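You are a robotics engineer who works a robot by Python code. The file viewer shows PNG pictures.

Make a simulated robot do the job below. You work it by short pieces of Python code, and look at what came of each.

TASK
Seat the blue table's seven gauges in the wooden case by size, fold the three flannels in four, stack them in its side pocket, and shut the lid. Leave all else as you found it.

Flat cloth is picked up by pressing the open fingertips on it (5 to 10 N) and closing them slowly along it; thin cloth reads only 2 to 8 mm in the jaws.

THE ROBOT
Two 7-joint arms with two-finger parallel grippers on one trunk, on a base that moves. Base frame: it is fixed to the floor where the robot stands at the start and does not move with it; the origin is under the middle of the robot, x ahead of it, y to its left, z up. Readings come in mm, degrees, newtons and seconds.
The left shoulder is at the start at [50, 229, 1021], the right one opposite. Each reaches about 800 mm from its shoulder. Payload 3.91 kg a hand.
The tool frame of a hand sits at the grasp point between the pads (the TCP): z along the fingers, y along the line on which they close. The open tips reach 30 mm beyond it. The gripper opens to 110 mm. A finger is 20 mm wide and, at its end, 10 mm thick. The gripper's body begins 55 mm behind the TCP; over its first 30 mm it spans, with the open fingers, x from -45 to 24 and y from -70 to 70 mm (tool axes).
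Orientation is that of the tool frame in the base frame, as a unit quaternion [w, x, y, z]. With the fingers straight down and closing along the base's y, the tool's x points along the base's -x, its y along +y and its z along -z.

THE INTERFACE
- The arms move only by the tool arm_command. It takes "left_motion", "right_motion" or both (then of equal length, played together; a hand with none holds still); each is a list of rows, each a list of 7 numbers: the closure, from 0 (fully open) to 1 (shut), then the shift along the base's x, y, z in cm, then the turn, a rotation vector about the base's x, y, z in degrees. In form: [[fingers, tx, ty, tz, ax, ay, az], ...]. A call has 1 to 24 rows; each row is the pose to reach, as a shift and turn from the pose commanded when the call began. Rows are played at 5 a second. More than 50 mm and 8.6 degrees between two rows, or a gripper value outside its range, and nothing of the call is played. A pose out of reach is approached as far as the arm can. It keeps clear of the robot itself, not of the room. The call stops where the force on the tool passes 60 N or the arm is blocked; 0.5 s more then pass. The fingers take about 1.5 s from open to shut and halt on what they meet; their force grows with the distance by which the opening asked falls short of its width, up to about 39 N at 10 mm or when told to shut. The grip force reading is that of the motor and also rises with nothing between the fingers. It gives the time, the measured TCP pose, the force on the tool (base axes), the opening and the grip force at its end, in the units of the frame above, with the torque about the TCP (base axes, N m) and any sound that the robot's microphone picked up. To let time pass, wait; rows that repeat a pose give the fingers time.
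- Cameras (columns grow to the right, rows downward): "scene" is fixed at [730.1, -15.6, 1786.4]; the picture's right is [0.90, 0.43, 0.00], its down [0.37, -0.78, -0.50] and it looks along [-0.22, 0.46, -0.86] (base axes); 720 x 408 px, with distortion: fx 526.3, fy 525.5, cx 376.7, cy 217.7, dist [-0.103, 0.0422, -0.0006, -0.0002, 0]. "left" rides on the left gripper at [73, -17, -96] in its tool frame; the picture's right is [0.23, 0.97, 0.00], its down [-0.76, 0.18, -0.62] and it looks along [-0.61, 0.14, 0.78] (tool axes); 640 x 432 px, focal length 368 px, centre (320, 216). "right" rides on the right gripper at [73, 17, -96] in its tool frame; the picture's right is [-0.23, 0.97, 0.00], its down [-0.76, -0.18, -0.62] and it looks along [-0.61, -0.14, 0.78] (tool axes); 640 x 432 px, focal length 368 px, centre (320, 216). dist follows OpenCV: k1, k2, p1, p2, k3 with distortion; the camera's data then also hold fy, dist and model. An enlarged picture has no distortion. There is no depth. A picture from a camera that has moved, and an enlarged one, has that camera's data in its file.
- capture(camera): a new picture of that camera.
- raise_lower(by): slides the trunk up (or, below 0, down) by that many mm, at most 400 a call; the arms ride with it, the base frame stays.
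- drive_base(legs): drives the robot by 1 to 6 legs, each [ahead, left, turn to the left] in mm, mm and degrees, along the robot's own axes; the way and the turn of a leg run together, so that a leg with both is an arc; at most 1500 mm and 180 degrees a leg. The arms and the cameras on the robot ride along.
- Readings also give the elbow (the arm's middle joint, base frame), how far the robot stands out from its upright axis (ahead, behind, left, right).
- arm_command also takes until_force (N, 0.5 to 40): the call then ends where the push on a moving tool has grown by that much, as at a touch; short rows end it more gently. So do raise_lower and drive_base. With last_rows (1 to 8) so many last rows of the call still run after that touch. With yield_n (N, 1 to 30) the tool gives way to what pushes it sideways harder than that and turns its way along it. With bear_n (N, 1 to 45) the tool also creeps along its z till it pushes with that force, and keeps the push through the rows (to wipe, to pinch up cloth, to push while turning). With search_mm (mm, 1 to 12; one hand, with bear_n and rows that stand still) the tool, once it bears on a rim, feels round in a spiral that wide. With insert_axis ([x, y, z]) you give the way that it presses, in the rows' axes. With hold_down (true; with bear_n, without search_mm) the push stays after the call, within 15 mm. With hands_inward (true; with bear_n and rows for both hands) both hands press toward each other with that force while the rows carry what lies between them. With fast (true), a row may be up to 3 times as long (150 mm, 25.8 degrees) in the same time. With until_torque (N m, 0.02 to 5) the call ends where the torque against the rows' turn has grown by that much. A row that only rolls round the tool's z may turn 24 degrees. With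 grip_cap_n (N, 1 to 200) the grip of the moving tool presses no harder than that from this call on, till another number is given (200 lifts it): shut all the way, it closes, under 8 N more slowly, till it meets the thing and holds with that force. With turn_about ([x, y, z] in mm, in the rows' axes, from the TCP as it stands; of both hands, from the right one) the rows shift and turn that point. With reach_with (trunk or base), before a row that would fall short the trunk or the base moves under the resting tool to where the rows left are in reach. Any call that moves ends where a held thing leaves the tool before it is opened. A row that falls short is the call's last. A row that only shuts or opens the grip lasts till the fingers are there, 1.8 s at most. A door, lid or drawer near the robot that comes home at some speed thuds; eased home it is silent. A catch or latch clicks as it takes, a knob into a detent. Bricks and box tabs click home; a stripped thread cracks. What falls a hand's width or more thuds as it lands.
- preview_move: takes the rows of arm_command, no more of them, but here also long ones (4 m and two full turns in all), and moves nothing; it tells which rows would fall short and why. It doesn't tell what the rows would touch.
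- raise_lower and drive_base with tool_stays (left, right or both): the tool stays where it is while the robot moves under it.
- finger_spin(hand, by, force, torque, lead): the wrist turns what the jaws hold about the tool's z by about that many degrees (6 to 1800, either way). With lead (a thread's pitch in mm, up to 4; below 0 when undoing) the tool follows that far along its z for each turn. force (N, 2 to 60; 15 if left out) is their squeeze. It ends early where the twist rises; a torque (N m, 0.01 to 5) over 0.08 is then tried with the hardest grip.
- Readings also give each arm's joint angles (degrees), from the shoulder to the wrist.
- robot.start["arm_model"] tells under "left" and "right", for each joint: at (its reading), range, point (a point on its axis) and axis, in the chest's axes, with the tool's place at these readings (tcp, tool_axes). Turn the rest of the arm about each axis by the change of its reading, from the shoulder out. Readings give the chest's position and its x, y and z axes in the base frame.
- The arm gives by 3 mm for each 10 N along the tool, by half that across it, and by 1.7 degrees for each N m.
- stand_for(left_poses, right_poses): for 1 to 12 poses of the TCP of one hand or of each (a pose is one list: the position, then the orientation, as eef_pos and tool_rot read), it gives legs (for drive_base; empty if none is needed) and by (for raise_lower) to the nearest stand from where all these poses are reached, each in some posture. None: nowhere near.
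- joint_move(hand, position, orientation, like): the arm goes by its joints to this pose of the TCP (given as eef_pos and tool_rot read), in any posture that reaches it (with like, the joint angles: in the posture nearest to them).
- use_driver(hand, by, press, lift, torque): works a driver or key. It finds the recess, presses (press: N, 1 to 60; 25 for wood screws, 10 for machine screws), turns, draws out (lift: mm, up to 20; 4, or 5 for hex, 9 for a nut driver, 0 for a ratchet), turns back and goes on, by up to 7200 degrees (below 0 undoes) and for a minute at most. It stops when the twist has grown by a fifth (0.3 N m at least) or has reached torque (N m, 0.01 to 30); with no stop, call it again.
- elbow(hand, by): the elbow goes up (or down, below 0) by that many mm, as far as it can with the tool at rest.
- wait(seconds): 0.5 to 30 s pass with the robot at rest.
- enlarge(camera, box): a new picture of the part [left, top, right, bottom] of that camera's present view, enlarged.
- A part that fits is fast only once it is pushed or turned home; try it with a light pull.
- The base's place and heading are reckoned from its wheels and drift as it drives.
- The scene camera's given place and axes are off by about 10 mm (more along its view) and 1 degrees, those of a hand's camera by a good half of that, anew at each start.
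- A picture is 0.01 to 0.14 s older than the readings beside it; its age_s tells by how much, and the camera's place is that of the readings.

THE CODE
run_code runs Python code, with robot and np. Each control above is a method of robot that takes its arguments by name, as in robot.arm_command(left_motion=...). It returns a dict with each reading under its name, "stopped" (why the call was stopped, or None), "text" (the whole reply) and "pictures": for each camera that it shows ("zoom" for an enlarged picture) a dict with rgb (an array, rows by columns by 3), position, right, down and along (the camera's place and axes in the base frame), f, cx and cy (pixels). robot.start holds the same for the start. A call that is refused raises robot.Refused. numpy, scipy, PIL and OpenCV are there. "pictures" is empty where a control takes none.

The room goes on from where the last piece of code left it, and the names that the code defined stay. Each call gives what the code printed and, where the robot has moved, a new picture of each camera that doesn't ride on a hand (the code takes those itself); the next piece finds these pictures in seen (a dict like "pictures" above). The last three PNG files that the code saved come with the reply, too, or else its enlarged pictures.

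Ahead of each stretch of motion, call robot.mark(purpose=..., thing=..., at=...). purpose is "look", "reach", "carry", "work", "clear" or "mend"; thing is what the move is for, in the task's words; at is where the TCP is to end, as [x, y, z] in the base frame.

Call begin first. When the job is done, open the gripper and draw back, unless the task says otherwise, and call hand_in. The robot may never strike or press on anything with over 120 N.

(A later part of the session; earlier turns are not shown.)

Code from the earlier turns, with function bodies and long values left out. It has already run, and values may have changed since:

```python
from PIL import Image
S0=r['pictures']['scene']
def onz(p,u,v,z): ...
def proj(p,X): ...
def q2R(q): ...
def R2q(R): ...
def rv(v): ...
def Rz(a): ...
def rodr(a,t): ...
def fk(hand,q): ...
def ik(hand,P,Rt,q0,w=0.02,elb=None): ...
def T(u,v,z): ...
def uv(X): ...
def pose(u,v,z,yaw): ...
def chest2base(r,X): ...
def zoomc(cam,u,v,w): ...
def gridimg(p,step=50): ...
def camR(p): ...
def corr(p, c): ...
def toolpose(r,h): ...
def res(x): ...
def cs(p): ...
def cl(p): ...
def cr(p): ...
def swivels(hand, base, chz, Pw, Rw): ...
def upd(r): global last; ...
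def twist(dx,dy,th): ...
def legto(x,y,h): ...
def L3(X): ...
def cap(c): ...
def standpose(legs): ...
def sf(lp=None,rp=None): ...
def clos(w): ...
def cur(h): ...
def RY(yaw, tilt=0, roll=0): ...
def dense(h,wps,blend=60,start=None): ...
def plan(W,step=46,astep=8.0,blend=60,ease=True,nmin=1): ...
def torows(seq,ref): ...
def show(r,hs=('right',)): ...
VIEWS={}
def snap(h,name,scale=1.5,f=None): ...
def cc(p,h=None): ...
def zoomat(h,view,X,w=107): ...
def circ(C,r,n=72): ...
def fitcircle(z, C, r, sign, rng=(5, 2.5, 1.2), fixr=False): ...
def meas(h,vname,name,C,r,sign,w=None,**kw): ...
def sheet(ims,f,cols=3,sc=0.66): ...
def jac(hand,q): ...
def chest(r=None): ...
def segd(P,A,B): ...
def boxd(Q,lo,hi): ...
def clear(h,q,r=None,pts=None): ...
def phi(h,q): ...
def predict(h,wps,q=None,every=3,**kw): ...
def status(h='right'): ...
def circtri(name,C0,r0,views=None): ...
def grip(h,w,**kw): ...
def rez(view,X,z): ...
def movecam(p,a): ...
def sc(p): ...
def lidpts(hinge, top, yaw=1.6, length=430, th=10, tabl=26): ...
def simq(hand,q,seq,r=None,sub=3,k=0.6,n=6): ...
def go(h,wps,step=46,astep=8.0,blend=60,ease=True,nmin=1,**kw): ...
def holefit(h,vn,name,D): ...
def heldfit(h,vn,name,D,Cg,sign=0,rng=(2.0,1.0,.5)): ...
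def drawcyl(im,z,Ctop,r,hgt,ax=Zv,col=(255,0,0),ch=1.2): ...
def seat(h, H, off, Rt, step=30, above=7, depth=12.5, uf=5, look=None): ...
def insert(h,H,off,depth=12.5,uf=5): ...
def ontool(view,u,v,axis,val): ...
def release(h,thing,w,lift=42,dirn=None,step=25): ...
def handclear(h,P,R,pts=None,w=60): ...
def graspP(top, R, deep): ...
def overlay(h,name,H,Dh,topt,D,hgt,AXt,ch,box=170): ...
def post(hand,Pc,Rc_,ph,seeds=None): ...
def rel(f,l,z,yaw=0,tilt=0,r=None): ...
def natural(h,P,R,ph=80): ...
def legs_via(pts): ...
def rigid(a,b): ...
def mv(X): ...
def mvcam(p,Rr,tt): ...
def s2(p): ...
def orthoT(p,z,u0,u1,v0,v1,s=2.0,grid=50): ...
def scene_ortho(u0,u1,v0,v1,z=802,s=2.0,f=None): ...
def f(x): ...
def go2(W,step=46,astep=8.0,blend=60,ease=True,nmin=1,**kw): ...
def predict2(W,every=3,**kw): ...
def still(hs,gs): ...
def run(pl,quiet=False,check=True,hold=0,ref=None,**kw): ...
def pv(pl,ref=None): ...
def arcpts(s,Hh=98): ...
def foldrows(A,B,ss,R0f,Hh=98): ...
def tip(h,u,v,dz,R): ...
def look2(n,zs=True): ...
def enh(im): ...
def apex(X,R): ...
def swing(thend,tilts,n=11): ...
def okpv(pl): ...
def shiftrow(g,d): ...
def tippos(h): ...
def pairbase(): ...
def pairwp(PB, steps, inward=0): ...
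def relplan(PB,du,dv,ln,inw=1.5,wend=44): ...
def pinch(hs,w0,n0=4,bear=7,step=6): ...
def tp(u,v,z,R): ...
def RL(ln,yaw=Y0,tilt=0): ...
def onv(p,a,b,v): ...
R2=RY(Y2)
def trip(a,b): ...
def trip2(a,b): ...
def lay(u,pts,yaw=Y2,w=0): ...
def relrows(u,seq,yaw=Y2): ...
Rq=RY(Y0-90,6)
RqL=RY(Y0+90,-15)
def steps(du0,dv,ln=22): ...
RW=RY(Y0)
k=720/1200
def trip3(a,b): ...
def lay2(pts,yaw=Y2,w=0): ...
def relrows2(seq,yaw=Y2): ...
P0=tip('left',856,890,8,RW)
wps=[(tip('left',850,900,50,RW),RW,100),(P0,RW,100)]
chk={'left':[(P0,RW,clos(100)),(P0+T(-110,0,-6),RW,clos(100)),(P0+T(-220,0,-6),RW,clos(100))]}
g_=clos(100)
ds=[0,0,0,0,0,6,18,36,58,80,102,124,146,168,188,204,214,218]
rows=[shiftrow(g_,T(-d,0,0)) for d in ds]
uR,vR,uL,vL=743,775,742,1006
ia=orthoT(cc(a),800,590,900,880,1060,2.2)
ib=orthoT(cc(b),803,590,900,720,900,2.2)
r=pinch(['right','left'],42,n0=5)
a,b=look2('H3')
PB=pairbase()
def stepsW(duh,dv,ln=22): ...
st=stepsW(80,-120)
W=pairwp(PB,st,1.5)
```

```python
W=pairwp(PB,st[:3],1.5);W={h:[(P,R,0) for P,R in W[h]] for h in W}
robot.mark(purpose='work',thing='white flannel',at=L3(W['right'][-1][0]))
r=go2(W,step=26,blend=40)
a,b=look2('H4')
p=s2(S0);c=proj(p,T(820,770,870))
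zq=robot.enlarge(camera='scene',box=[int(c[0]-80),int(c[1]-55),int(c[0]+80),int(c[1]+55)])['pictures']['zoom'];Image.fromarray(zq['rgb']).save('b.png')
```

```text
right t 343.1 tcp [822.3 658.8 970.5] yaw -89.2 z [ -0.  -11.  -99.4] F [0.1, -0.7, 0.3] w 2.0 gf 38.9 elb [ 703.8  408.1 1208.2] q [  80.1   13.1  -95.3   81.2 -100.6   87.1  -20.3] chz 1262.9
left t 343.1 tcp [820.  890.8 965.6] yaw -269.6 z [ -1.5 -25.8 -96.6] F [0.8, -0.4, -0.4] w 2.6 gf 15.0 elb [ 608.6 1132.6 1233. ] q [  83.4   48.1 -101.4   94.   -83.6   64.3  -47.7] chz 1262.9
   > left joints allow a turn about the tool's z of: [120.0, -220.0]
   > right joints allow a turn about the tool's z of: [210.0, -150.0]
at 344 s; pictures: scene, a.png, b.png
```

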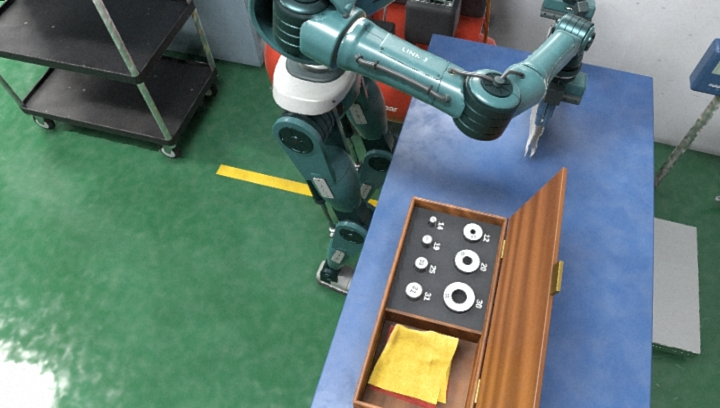

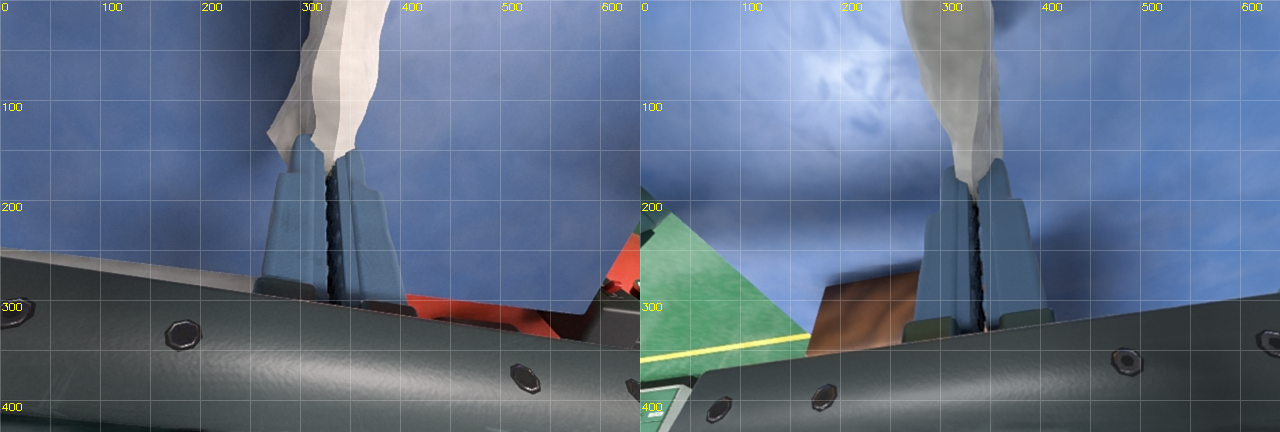

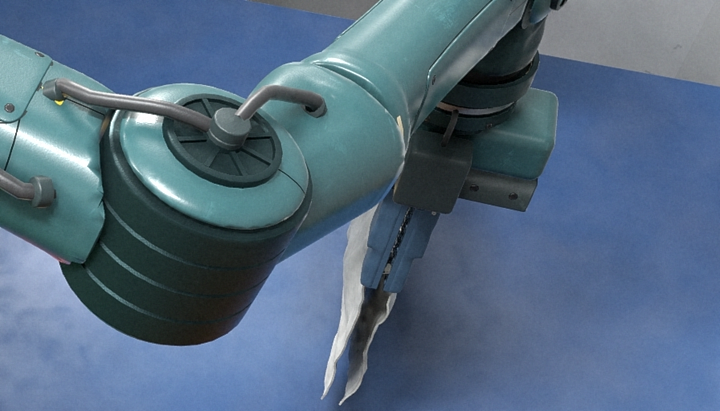

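```python
W=pairwp(PB,st[3:],1.5);W={h:[(P,R,0) for P,R in W[h]] for h in W}
robot.mark(purpose='work',thing='white flannel',at=L3(W['right'][-1][0]))
r=go2(W,step=20,blend=25)
if r and not r['stopped']:
    pl=relplan(PB,st[-1][0],-120,22)
    robot.mark(purpose='clear',thing='white flannel',at=L3(pl['right'][-1][0]))
    r=run(pl)
a,b=look2('H5')
im,zp=scene_ortho(560,900,580,960,z=806,s=2.0,f='b.png')
ia=orthoT(cc(a),803,600,860,760,960,2.5);ib=orthoT(cc(b),806,600,860,600,800,2.5);Image.fromarray(np.hstack([ia,ib])).save('c.png')
```

```text
right t 346.4 tcp [665.4 660.3 840. ] yaw -89.5 z [ 37.4  -9.9 -92.2] F [0.3, -0.7, 0.6] w 2.0 gf 38.9 elb [ 673.5  409.3 1121. ] q [  64.    12.4 -116.1  108.9 -144.8   85.3   24.1] chz 1263.5
left t 346.4 tcp [664.3 890.4 835.9] yaw -269.3 z [ 36.2 -26.8 -89.3] F [0.8, 0.0, -0.2] w 2.6 gf 14.8 elb [ 512.4 1181.6 1165.9] q [  54.2   63.  -108.5  122.3 -160.4   41.4   -2.7] chz 1263.5
   > left joints allow a turn about the tool's z of: [180.0, -270.0]
   > right joints allow a turn about the tool's z of: [170.0, -220.0]
right t 348.1 tcp [676.2 660.  936.5] yaw -89.1 z [  6.4 -10.6 -99.2] F [0.5, -0.5, 0.6] w 44.2 gf 0.1 elb [ 690.9  384.  1173.9] q [  73.4   17.4 -100.8  112.2 -113.5   88.4    8.2] chz 1264.2
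left t 348.1 tcp [673.2 890.4 931.7] yaw -269.6 z [  5.2 -26.2 -96.4] F [1.0, -0.1, -0.5] w 44.5 gf 0.1 elb [ 531.5 1186.5 1224.3] q [  76.9   65.  -107.9  126.5 -109.1   55.   -26.4] chz 1264.2
   > left joints allow a turn about the tool's z of: [150.0, -200.0]
   > right joints allow a turn about the tool's z of: [180.0, -180.0]
at 348 s; pictures: scene, a.png, b.png, c.png
```

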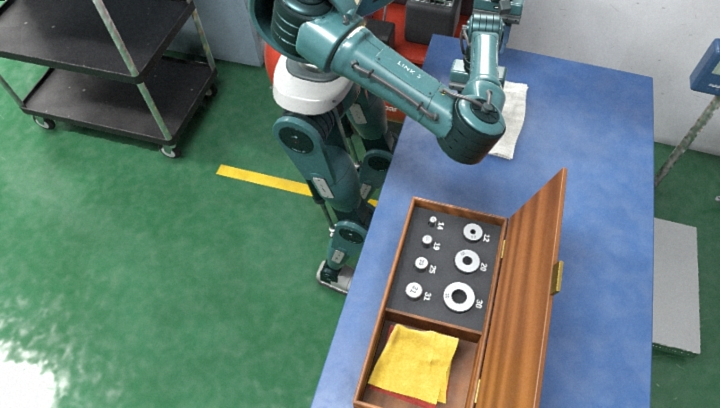

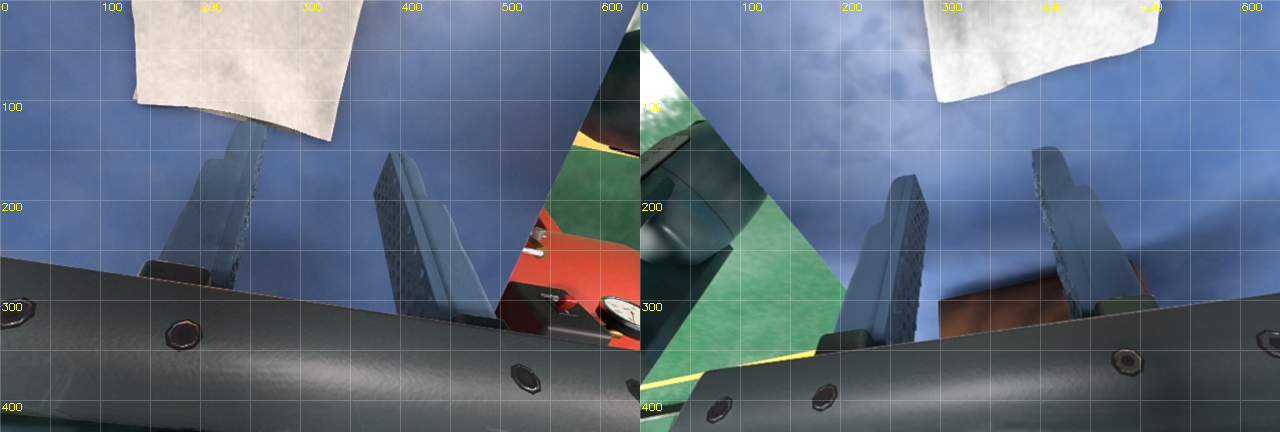

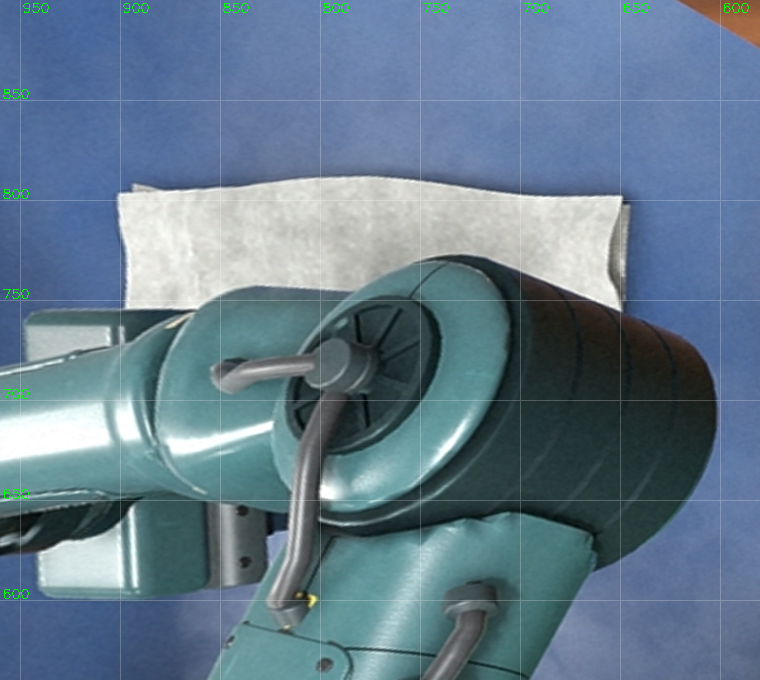

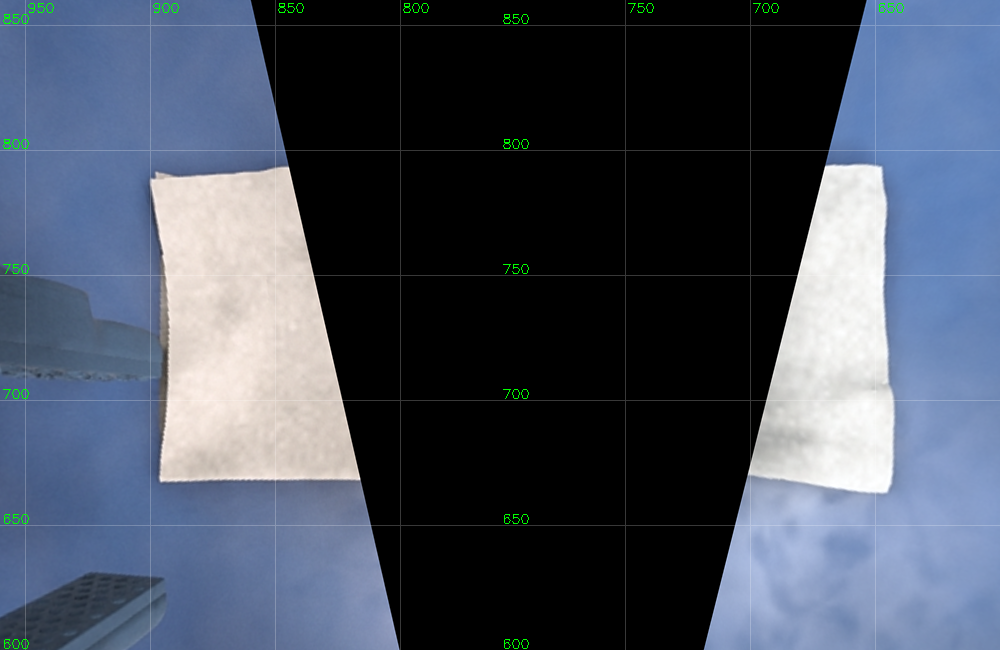

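```python
z1=robot.enlarge(camera='scene',box=[350,310,490,408])['pictures']['zoom'];zs=s2(z1);g=cc(VIEWS['Y10r'])
print('yellow near crease corner',trip3((438,100),(570,183)),'near hem',trip3((243,513),(802,155)),'red',trip3((398,105),(561,184)))
g=cc(VIEWS['Y9r']);print('far corner (held)',trip3((842,198),(304,20)))
Ry=RY(-180.3);uP,vP=726,773
W={'right':[(tip('right',712,740,75,RY(-150)),RY(-150),52),(tip('right',uP,vP,45,Ry),Ry,55),(tip('right',uP,vP,11,Ry),Ry,55)],
   'left':[(T(660,960,965),RY(85,-12),70),(T(640,1020,990),RY(75,-8),100),(T(625,1040,1000),RY(70,-5),110)]}
Q=predict2(W,every=5,blend=40)
robot.mark(purpose='reach',thing='white flannel',at=L3(tip('right',uP,vP,3,Ry)))
r=go2(W,blend=40)
b=snap('right','H6r',1.5,'a.png')
ib=orthoT(cc(b),806,600,860,620,920,2.5);Image.fromarray(ib).save('c.png')
```

```text
yellow near crease corner (array([650.1, 172.2, 841.5]), [0.7, 0.7]) near hem (array([629. ,  55.3, 822.3]), [0.1, 0.1]) red (array([638.2, 175.7, 816.1]), [0.2, 0.2])
far corner (held) (array([762.4, 173.4, 851.5]), [1.1, 1.1])
right 0 [678.6 665.4 934.7] err 0 phi 94 elb [ 691.2  389.2 1173.8] clr [152.3 139.3 158.4 232.2] [  73.   17. -101.  111. -113.   88.   12.]
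left 0 [672.4 895.1 934. ] err 0 phi 80 elb [ 526.2 1189.3 1224.8] clr [650.5 781.7 511.2 412. ] [  76.   66. -107.  127. -108.   56.  -28.]
right 5 [700.5 714.3 918.6] err 0 phi 98 elb [ 690.7  425.2 1155.7] clr [144.5 131.5 149.9 246.4] [  70.   10.  -98.   98. -112.   85.   43.]
left 5 [664.1 937.7 954.3] err 0 phi 81 elb [ 488.3 1205.6 1234.9] clr [650.5 813.9 547.1 451.3] [  76.   74. -102.  128. -101.   62.  -41.]
right 10 [720.3 759.6 892.4] err 0 phi 102 elb [ 683.6  466.1 1135.7] clr [147.  134.  154.  280.6] [  66.    2.  -96.   85. -114.   81.   75.]
left 10 [648.  995.8 979.9] err 0 phi 81 elb [ 437.2 1218.6 1249.6] clr [650.5 851.  596.9 507.3] [ 76.  84. -97. 128. -96.  70. -58.]
right 13 [726.  773.  846.4] err 0 phi 102 elb [ 671.6  488.2 1115.7] clr [157.7 144.7 164.7 285.8] [  62.   -2.  -98.   75. -116.   76.   83.]
left 13 [ 625. 1040. 1000.] err 0 phi 82 elb [ 391.  1222.1 1261.8] clr [650.5 878.8 634.7 555.5] [ 77.  93. -94. 131. -96.  75. -73.]
right t 351.4 tcp [725.4 773.  844.8] yaw -180.4 z [  -0.2   -0.2 -100. ] F [0.3, -0.6, 0.2] w 53.2 gf 0.0 elb [ 655.2  485.5 1089. ] q [  55.6   -1.4  -90.4   74.5 -123.5   81.9   80. ] chz 1264.2
left t 351.4 tcp [ 624.9 1039.8  999.5] yaw 69.6 z [ -3.4  -7.7 -99.6] F [1.1, -0.6, -0.3] w 110.0 gf 0.1 elb [ 391.7 1222.5 1259.9] q [  84.4   92.8 -101.6  131.4  -96.6   75.8  -72.6] chz 1264.2
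   > left joints allow a turn about the tool's z of: [100.0, -240.0]
   > right joints allow a turn about the tool's z of: [110.0, -260.0]
at 351 s; pictures: scene, a.png, c.png
```

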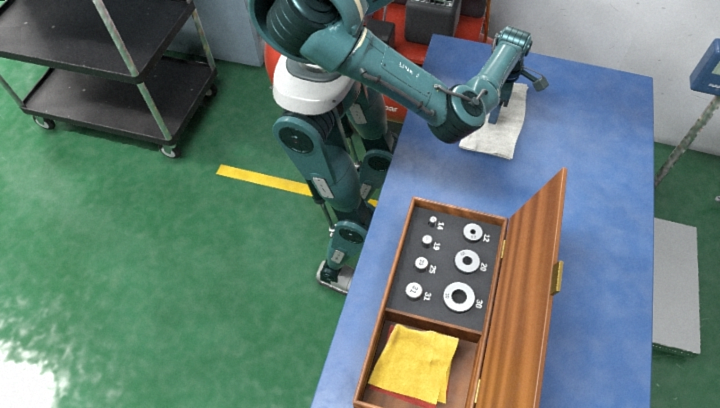

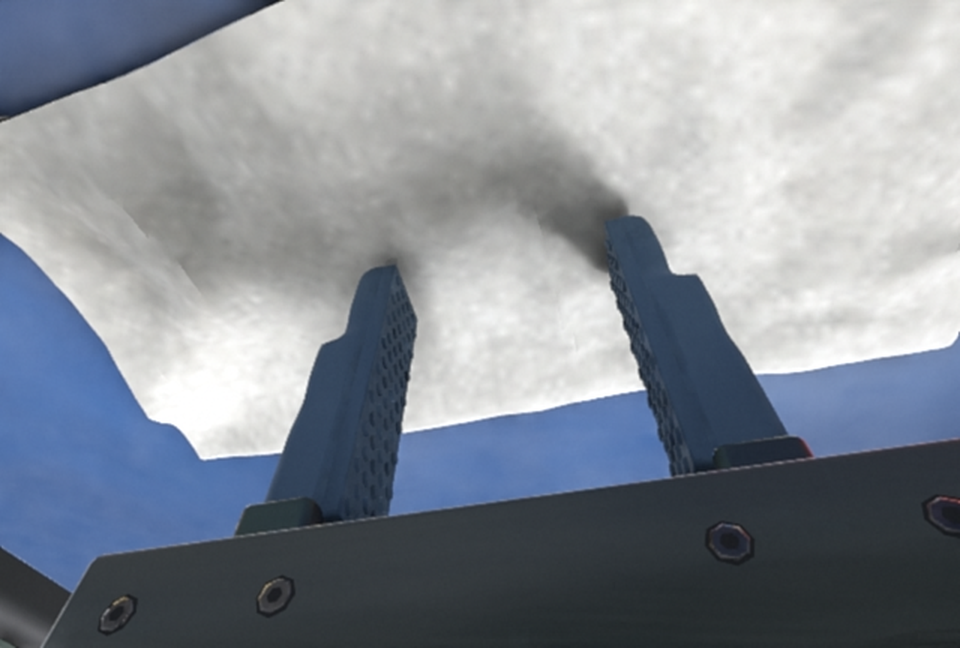

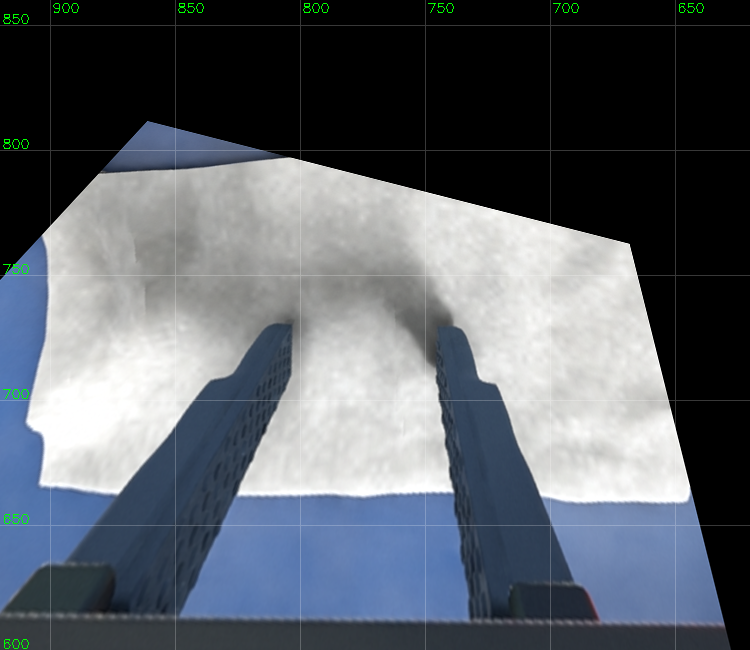

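```python
robot.mark(purpose='work',thing='white flannel',at=L3(tip('right',uP,vP,2,Ry)))
r=pinch(['right'],55,n0=5)
print(uv(tippos('right')))
b=snap('right','H7r',1.5,'a.png')
ib=orthoT(cc(b),806,600,860,620,920,2.5);Image.fromarray(ib).save('b.png')
```

```text
right t 355.9 tcp [725.7 773.3 836.5] yaw -180.5 z [   0.6    0.1 -100. ] F [0.9, -1.2, 7.9] w 8.3 gf 29.7 elb [ 653.4  487.  1086. ] q [  54.9   -1.7  -91.    73.3 -124.4   80.5   79.8] chz 1264.2
   > left_mean force: [0.94, -0.42, -0.11]
   > right_mean force: [0.28, -0.52, 5.86]
   > right joints allow a turn about the tool's z of: [110.0, -260.0]
[725.8 773.3 806.5]
at 356 s; pictures: scene, a.png, b.png
```

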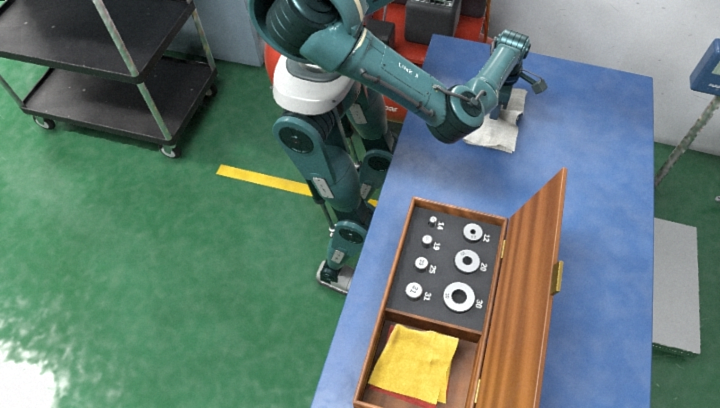

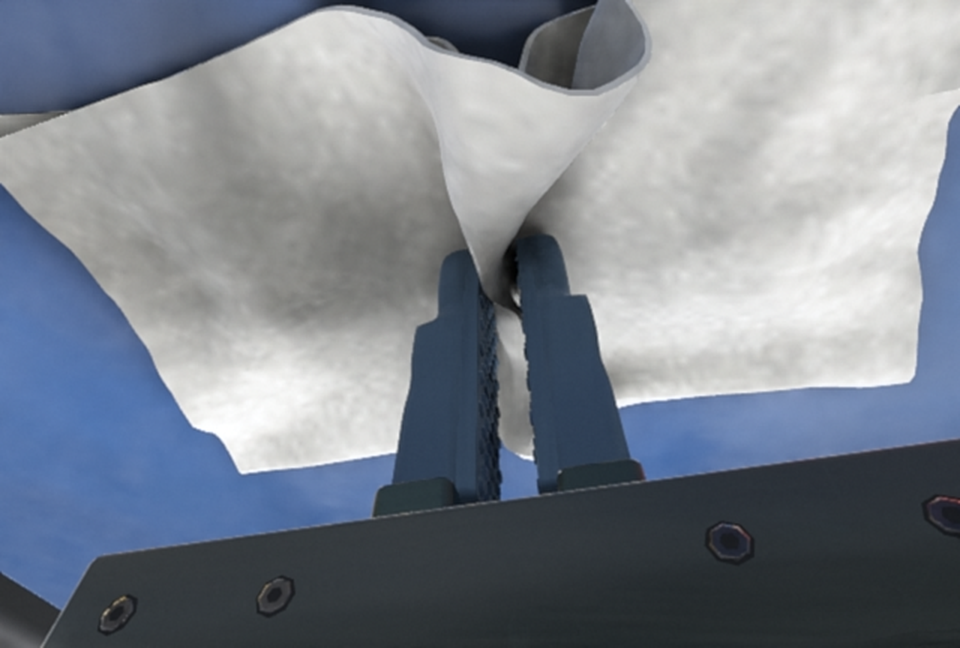

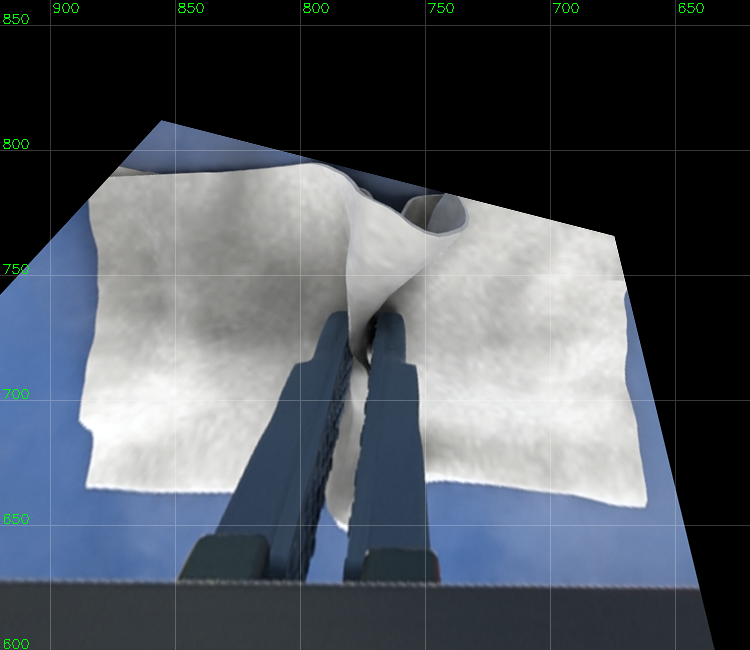

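```python
P,R=cur('right')
wps=[(P+T(0,-3,110),R,0),(T(715,690,1025),RY(-180),0)]
robot.mark(purpose='work',thing='white flannel',at=L3(wps[-1][0]))
r=go('right',wps,step=28,blend=50)
b=snap('right','H8r',1.5,'a.png')
p=s2(S0);c=proj(p,T(715,700,920))
zq=robot.enlarge(camera='scene',box=[int(c[0]-70),int(c[1]-50),int(c[0]+70),int(c[1]+50)])['pictures']['zoom'];Image.fromarray(zq['rgb']).save('b.png')
```

```text
right t 358.3 tcp [ 714.3  688.8 1021.9] yaw -179.9 z [  -0.4   -0.2 -100. ] F [0.3, -0.4, 0.1] w 7.1 gf 25.7 elb [ 691.   392.2 1169. ] q [  71.2   15.9  -80.1  106.8 -106.    99.4   89.1] chz 1263.7
   > right joints allow a turn about the tool's z of: [90.0, -260.0]
at 359 s; pictures: scene, a.png, b.png
```

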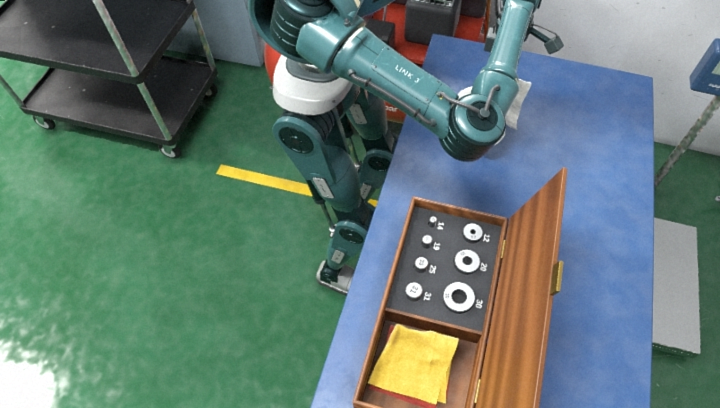

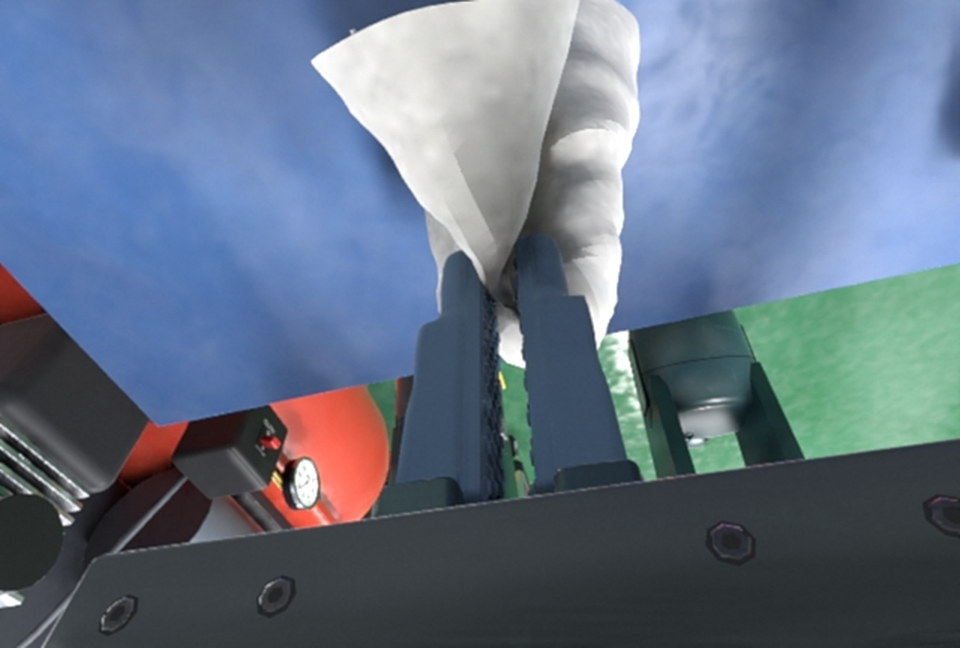

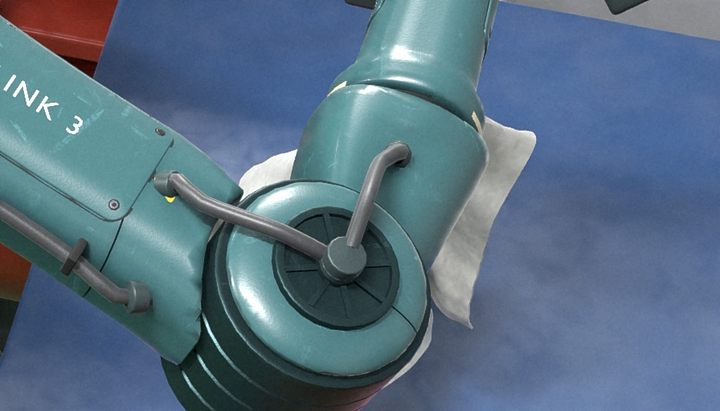

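```python
zz=s2(zq)
for nm,px in dict(farbot=(470,327),low1=(390,383),low2=(432,335),fartop=(535,135),neartop=(242,180)).items():
    print(nm,[onv(zz,*px,v) for v in (650,670,690,710)])
z1=robot.enlarge(camera='right',box=[190,0,470,260])['pictures']['zoom'];Image.fromarray(enh(z1['rgb']) if False else z1['rgb']).resize((1120,1040)).save('a.png');print(z1['rgb'].shape)
l=snap('left','H8l',1.5,'b.png')
```

```text
farbot [array([788.2, 650. , 902.7]), array([790. , 670. , 880.4]), array([791.9, 690. , 858.1]), array([793.7, 710. , 835.7])]
low1 [array([755.4, 650. , 842.4]), array([756.4, 670. , 818.5]), array([757.4, 690. , 794.7]), array([758.4, 710. , 770.9])]
low2 [array([769.9, 650. , 889.9]), array([771.3, 670. , 867.2]), array([772.6, 690. , 844.6]), array([774. , 710. , 821.9])]
fartop [array([ 788.3,  650. , 1047. ]), array([ 790.1,  670. , 1028.3]), array([ 791.9,  690. , 1009.5]), array([793.7, 710. , 990.8])]
neartop [array([651.4, 650. , 976.8]), array([649.8, 670. , 956.3]), array([648.2, 690. , 935.8]), array([646.6, 710. , 915.4])]
(432, 640, 3)
at 360 s; pictures: a.png, b.png
```

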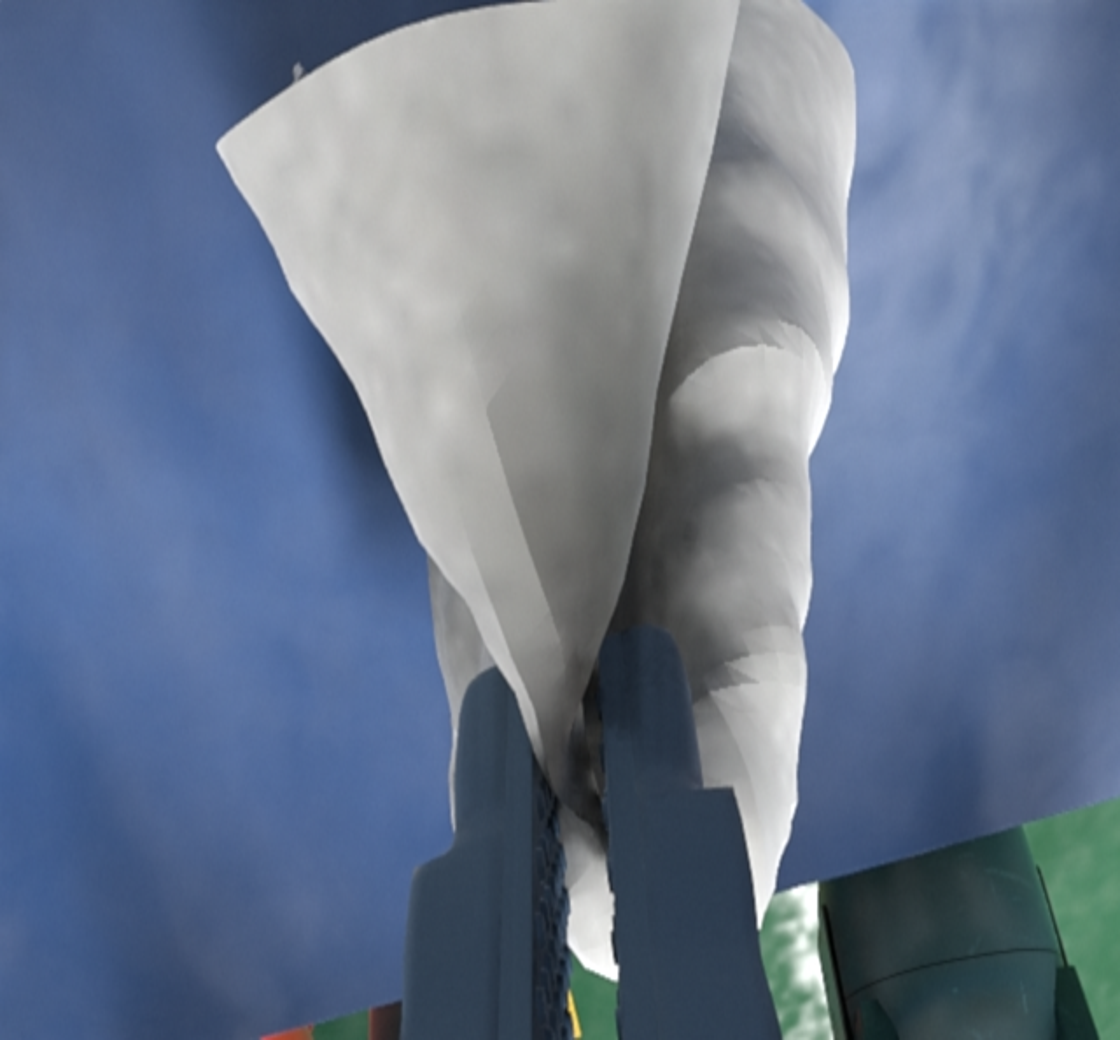

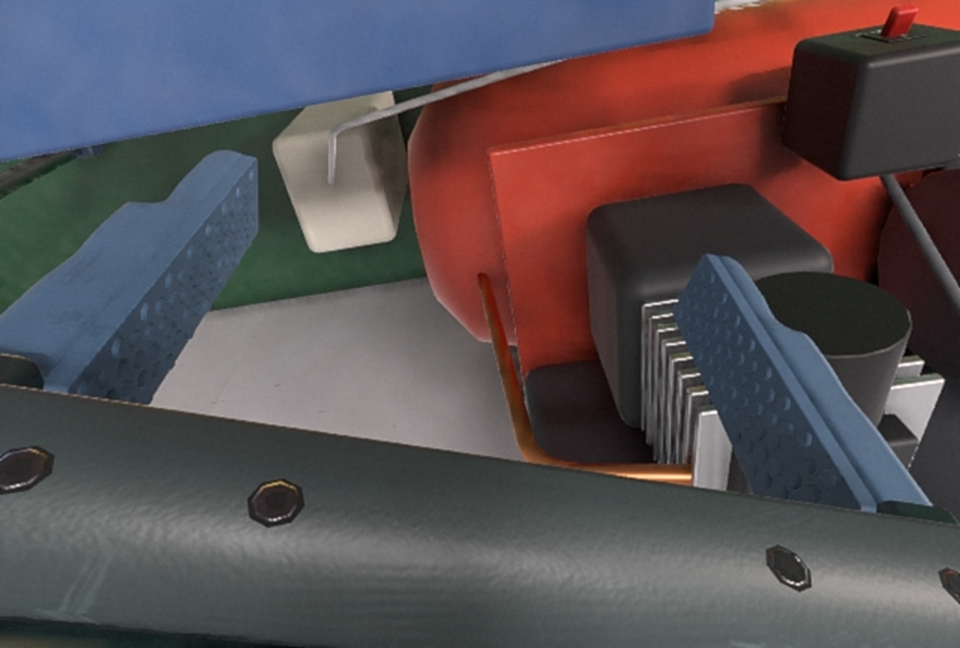

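```python
wps=[(T(708,570,1078),RY(-180),0),(T(703,200,1078),R2,0),(T(702,85,1055),R2,0)]
robot.mark(purpose='carry',thing='white flannel',at=L3(wps[-1][0]))
r=go('right',wps,step=42)
b=snap('right','H9r',1.5,'a.png')
z1=robot.enlarge(camera='scene',box=[350,310,490,408])['pictures']['zoom'];Image.fromarray(z1['rgb']).resize((1200,700)).save('b.png');zs=s2(z1)
```

```text
right t 363.8 tcp [ 702.8   85.5 1055.1] yaw -179.3 z [  -0.4   -0.4 -100. ] F [0.5, -0.6, 0.0] w 7.1 gf 25.7 elb [ 409.1  143.3 1270.9] q [ 63.5  93.6 -68.8  85.2 -88.2  85.   -7.8] chz 1264.4
   > right joints allow a turn about the tool's z of: [180.0, -160.0]
at 365 s; pictures: scene, a.png, b.png
```

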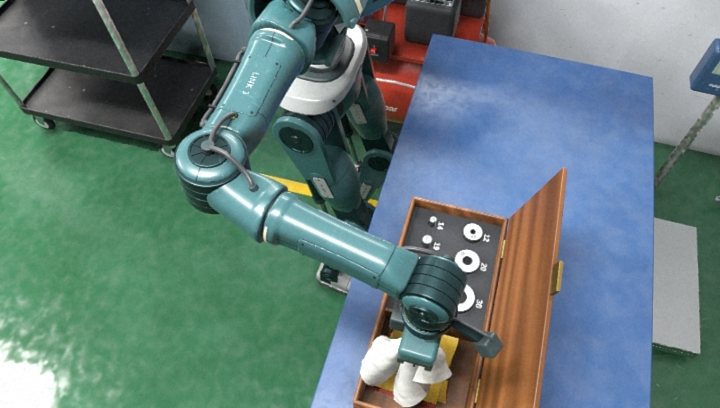

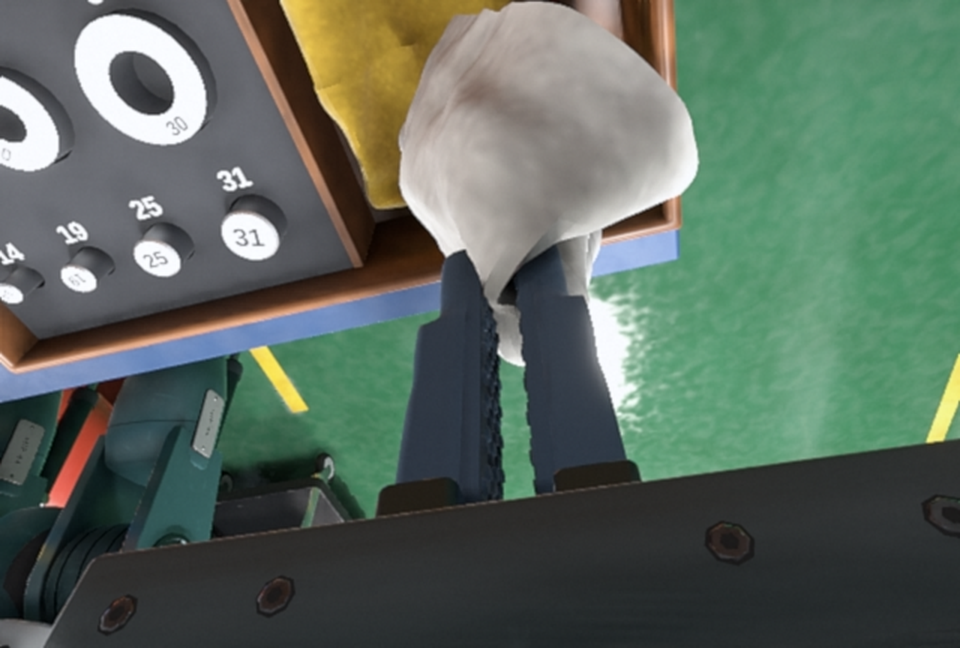

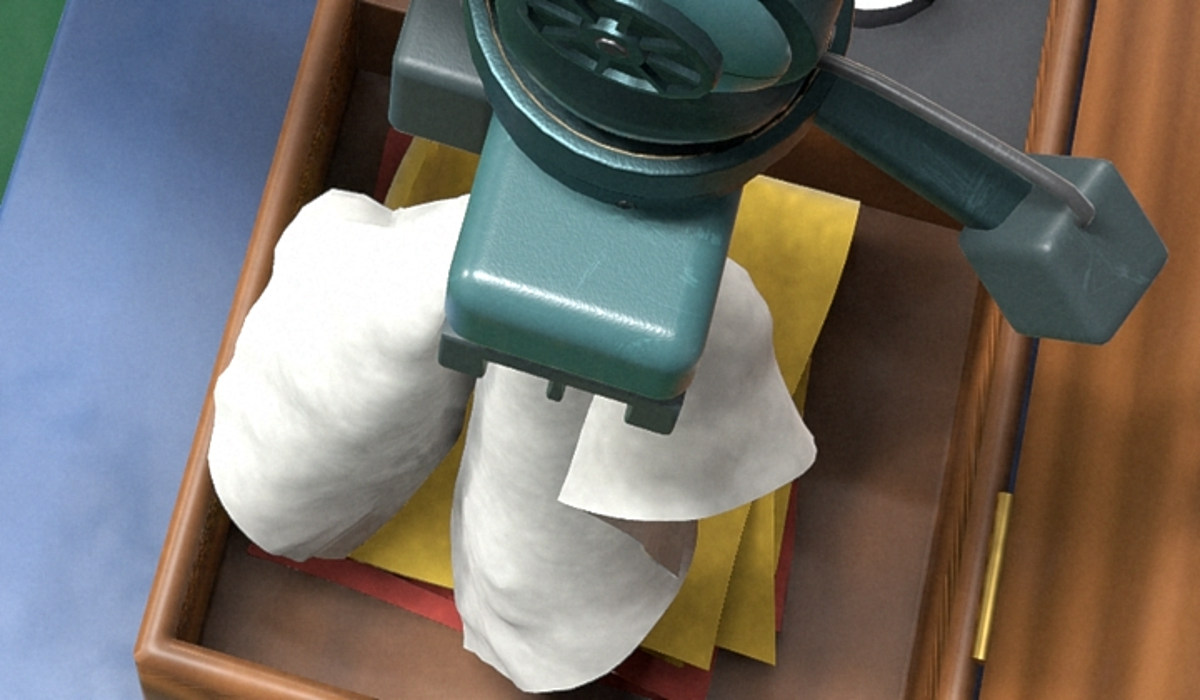

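```python
z2=robot.enlarge(camera='scene',box=[355,325,465,408])['pictures']['zoom']
x=z2['rgb'].astype(float);x=255*(x/255)**2.2
Image.fromarray(x.astype(np.uint8)).resize((1320,754)).save('a.png');print(z2['rgb'].shape)
z3=robot.enlarge(camera='right',box=[230,0,490,260])['pictures']['zoom'];x=z3['rgb'].astype(float);x=255*(x/255)**1.5
Image.fromarray(x.astype(np.uint8)).resize((1280,864)).save('b.png')
g=cc(VIEWS['H9r'])
for a_,b_ in(((815,452),(540,3)),((815,452),(460,15)),((560,500),(697,160)),((560,500),(690,185)),((540,690),(690,130)),((340,190),(515,362)),((300,560),(590,290)),((300,560),(600,240))): print(a_,b_,trip3(a_,b_))
for nm,px in dict(a=(560,500),b=(815,452),c=(540,690),d=(300,560),e=(210,450),f=(340,190),g=(680,577)).items():
    print(nm,[uv(onz(zs,px[0]*k,px[1]*411/700,z)) for z in (840,900,960,1020)])
```

```text
(411, 720, 3)
(815, 452) (540, 3) (array([ 760.6,   64.7, 1006. ]), [1.3, 1.3])
(815, 452) (460, 15) (array([759.5,  81.5, 961. ]), [7.1, 7.1])
(560, 500) (697, 160) (array([ 713.4,   34.6, 1011. ]), [3.7, 3.7])
(560, 500) (690, 185) (array([ 711.3,   35.7, 1014.7]), [0.8, 0.8])
(540, 690) (690, 130) (array([709.9,  14.3, 960.3]), [8.4, 8.4])
(340, 190) (515, 362) (array([645. ,  92.8, 996.1]), [0.0, 0.0])
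(300, 560) (590, 290) (array([648.,  41., 950.]), [20.1, 20.1])
(300, 560) (600, 240) (array([647.8,  39.1, 916.7]), [11.5, 11.5])
a [array([709.6,  78.2, 840. ]), array([710. ,  63.8, 900. ]), array([710.3,  49.4, 960. ]), array([ 710.7,   35.1, 1020. ])]
b [array([771.3, 109. , 840. ]), array([767.8,  92.7, 900. ]), array([764.3,  76.4, 960. ]), array([ 760.8,   60.1, 1020. ])]
c [array([716.3,  31.5, 840. ]), array([716.2,  20. , 900. ]), array([716.2,   8.6, 960. ]), array([ 716.2,   -2.9, 1020. ])]
d [array([648.2,  44.5, 840. ]), array([652.4,  32.2, 900. ]), array([656.6,  20. , 960. ]), array([ 660.9,    7.7, 1020. ])]
e [array([617.4,  64.4, 840. ]), array([623.6,  50.9, 900. ]), array([629.7,  37.3, 960. ]), array([ 635.9,   23.8, 1020. ])]
f [array([631.3, 140.4, 840. ]), array([636.6, 122.1, 900. ]), array([641.8, 103.8, 960. ]), array([ 647.1,   85.5, 1020. ])]
g [array([744.3,  68.4, 840. ]), array([742.5,  54.6, 900. ]), array([740.7,  40.8, 960. ]), array([ 738.9,   27.1, 1020. ])]
at 365 s; pictures: a.png, b.png
```

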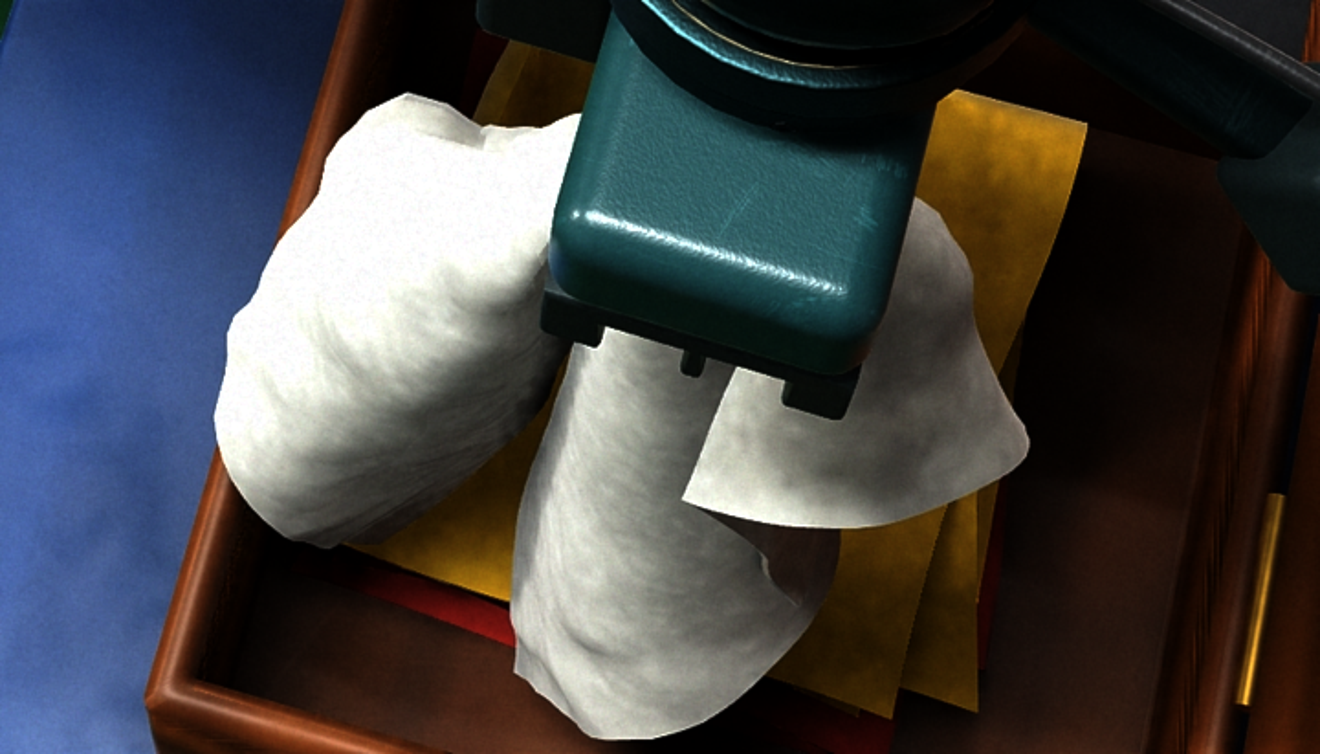

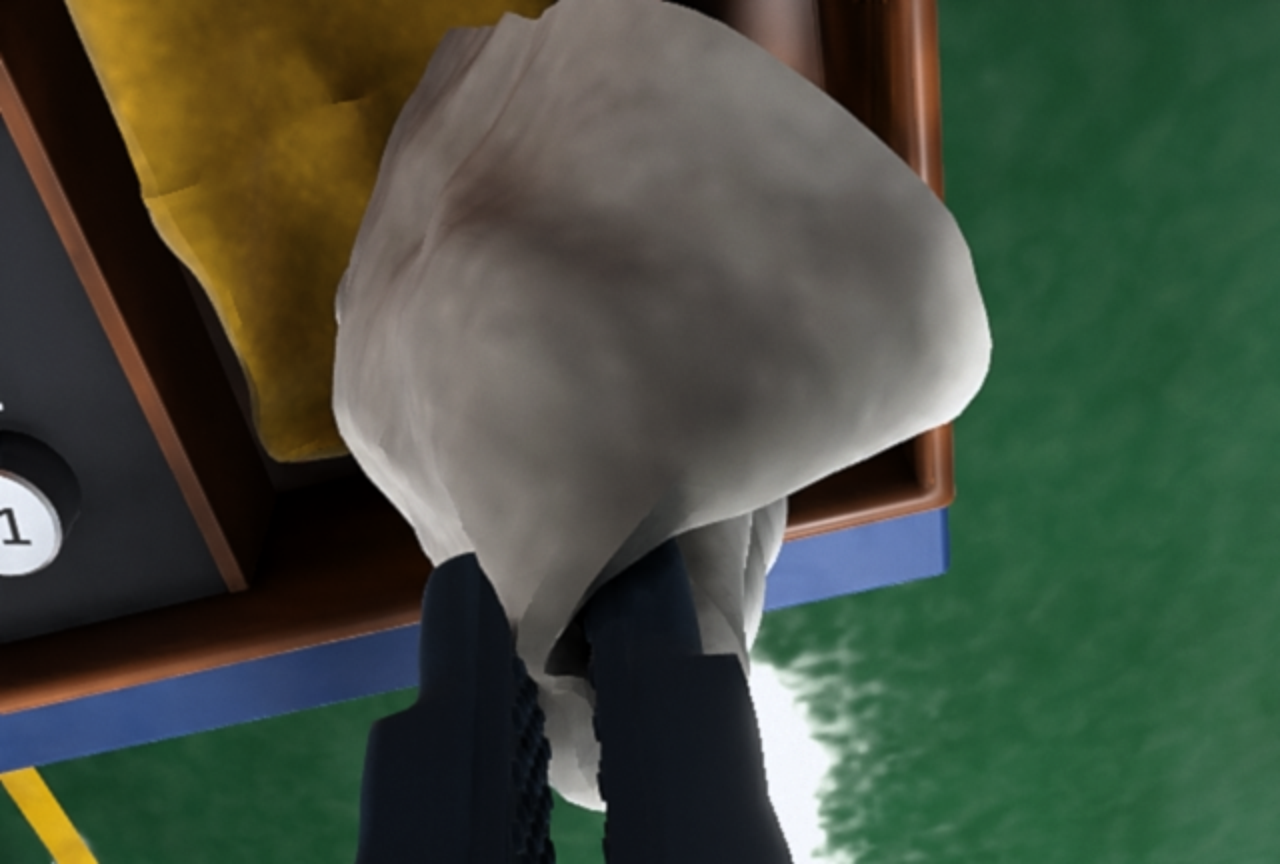

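```python
wps=[(T(705,100,1150),R2,0),(T(712,310,1165),R2,0)]
qs=predict('right',wps,every=2,blend=50)
robot.mark(purpose='mend',thing='white flannel',at=L3(wps[-1][0]))
r=go('right',wps,step=35,blend=50)
b=snap('right','H10r',1.5,'a.png')
p=s2(S0);c=proj(p,T(712,310,1020))
zq=robot.enlarge(camera='scene',box=[int(c[0]-90),int(c[1]-75),int(c[0]+90),int(c[1]+75)])['pictures']['zoom'];Image.fromarray(zq['rgb']).resize((1200,685)).save('b.png')
```

```text
0 [ 703.3   89.  1077.8] err 0 phi 88 elb [ 408.2  143.  1272.5] clr [451.4 440.3 211.2 104.4] [ 65.  94. -66.  86. -89.  89.  -7.]
2 [ 705.8  125.1 1148.1] err 0 phi 98 elb [ 412.9  143.2 1273.3] clr [447.8 436.2 256.5 156.5] [ 71.  93. -58.  92. -89. 102.  -0.]
4 [ 708.6  207.9 1157.7] err 0 phi 100 elb [ 425.5  143.8 1269.8] clr [435.9 423.1 254.7 151.2] [ 72.  90. -56. 105. -86. 105.  16.]
6 [ 711.4  291.2 1163.7] err 0 phi 102 elb [ 463.7  149.2 1259.8] clr [396.5 383.5 261.2 154.4] [ 74.  83. -55. 115. -84. 108.  33.]
7 [ 712.  310. 1165.] err 0 phi 103 elb [ 475.5  152.  1257.9] clr [384.5 371.5 265.3 154.3] [ 75.  80. -56. 117. -83. 108.  37.]
right t 367.1 tcp [ 711.3  310.1 1165.3] yaw -179.1 z [   0.6    0.2 -100. ] F [0.0, -0.9, 0.2] w 7.1 gf 25.9 elb [ 473.2  151.3 1260.1] q [ 78.1  80.9 -59.  117.  -82.8 107.6  36.9] chz 1263.9
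   > right joints allow a turn about the tool's z of: [130.0, -200.0]
at 368 s; pictures: scene, a.png, b.png
```

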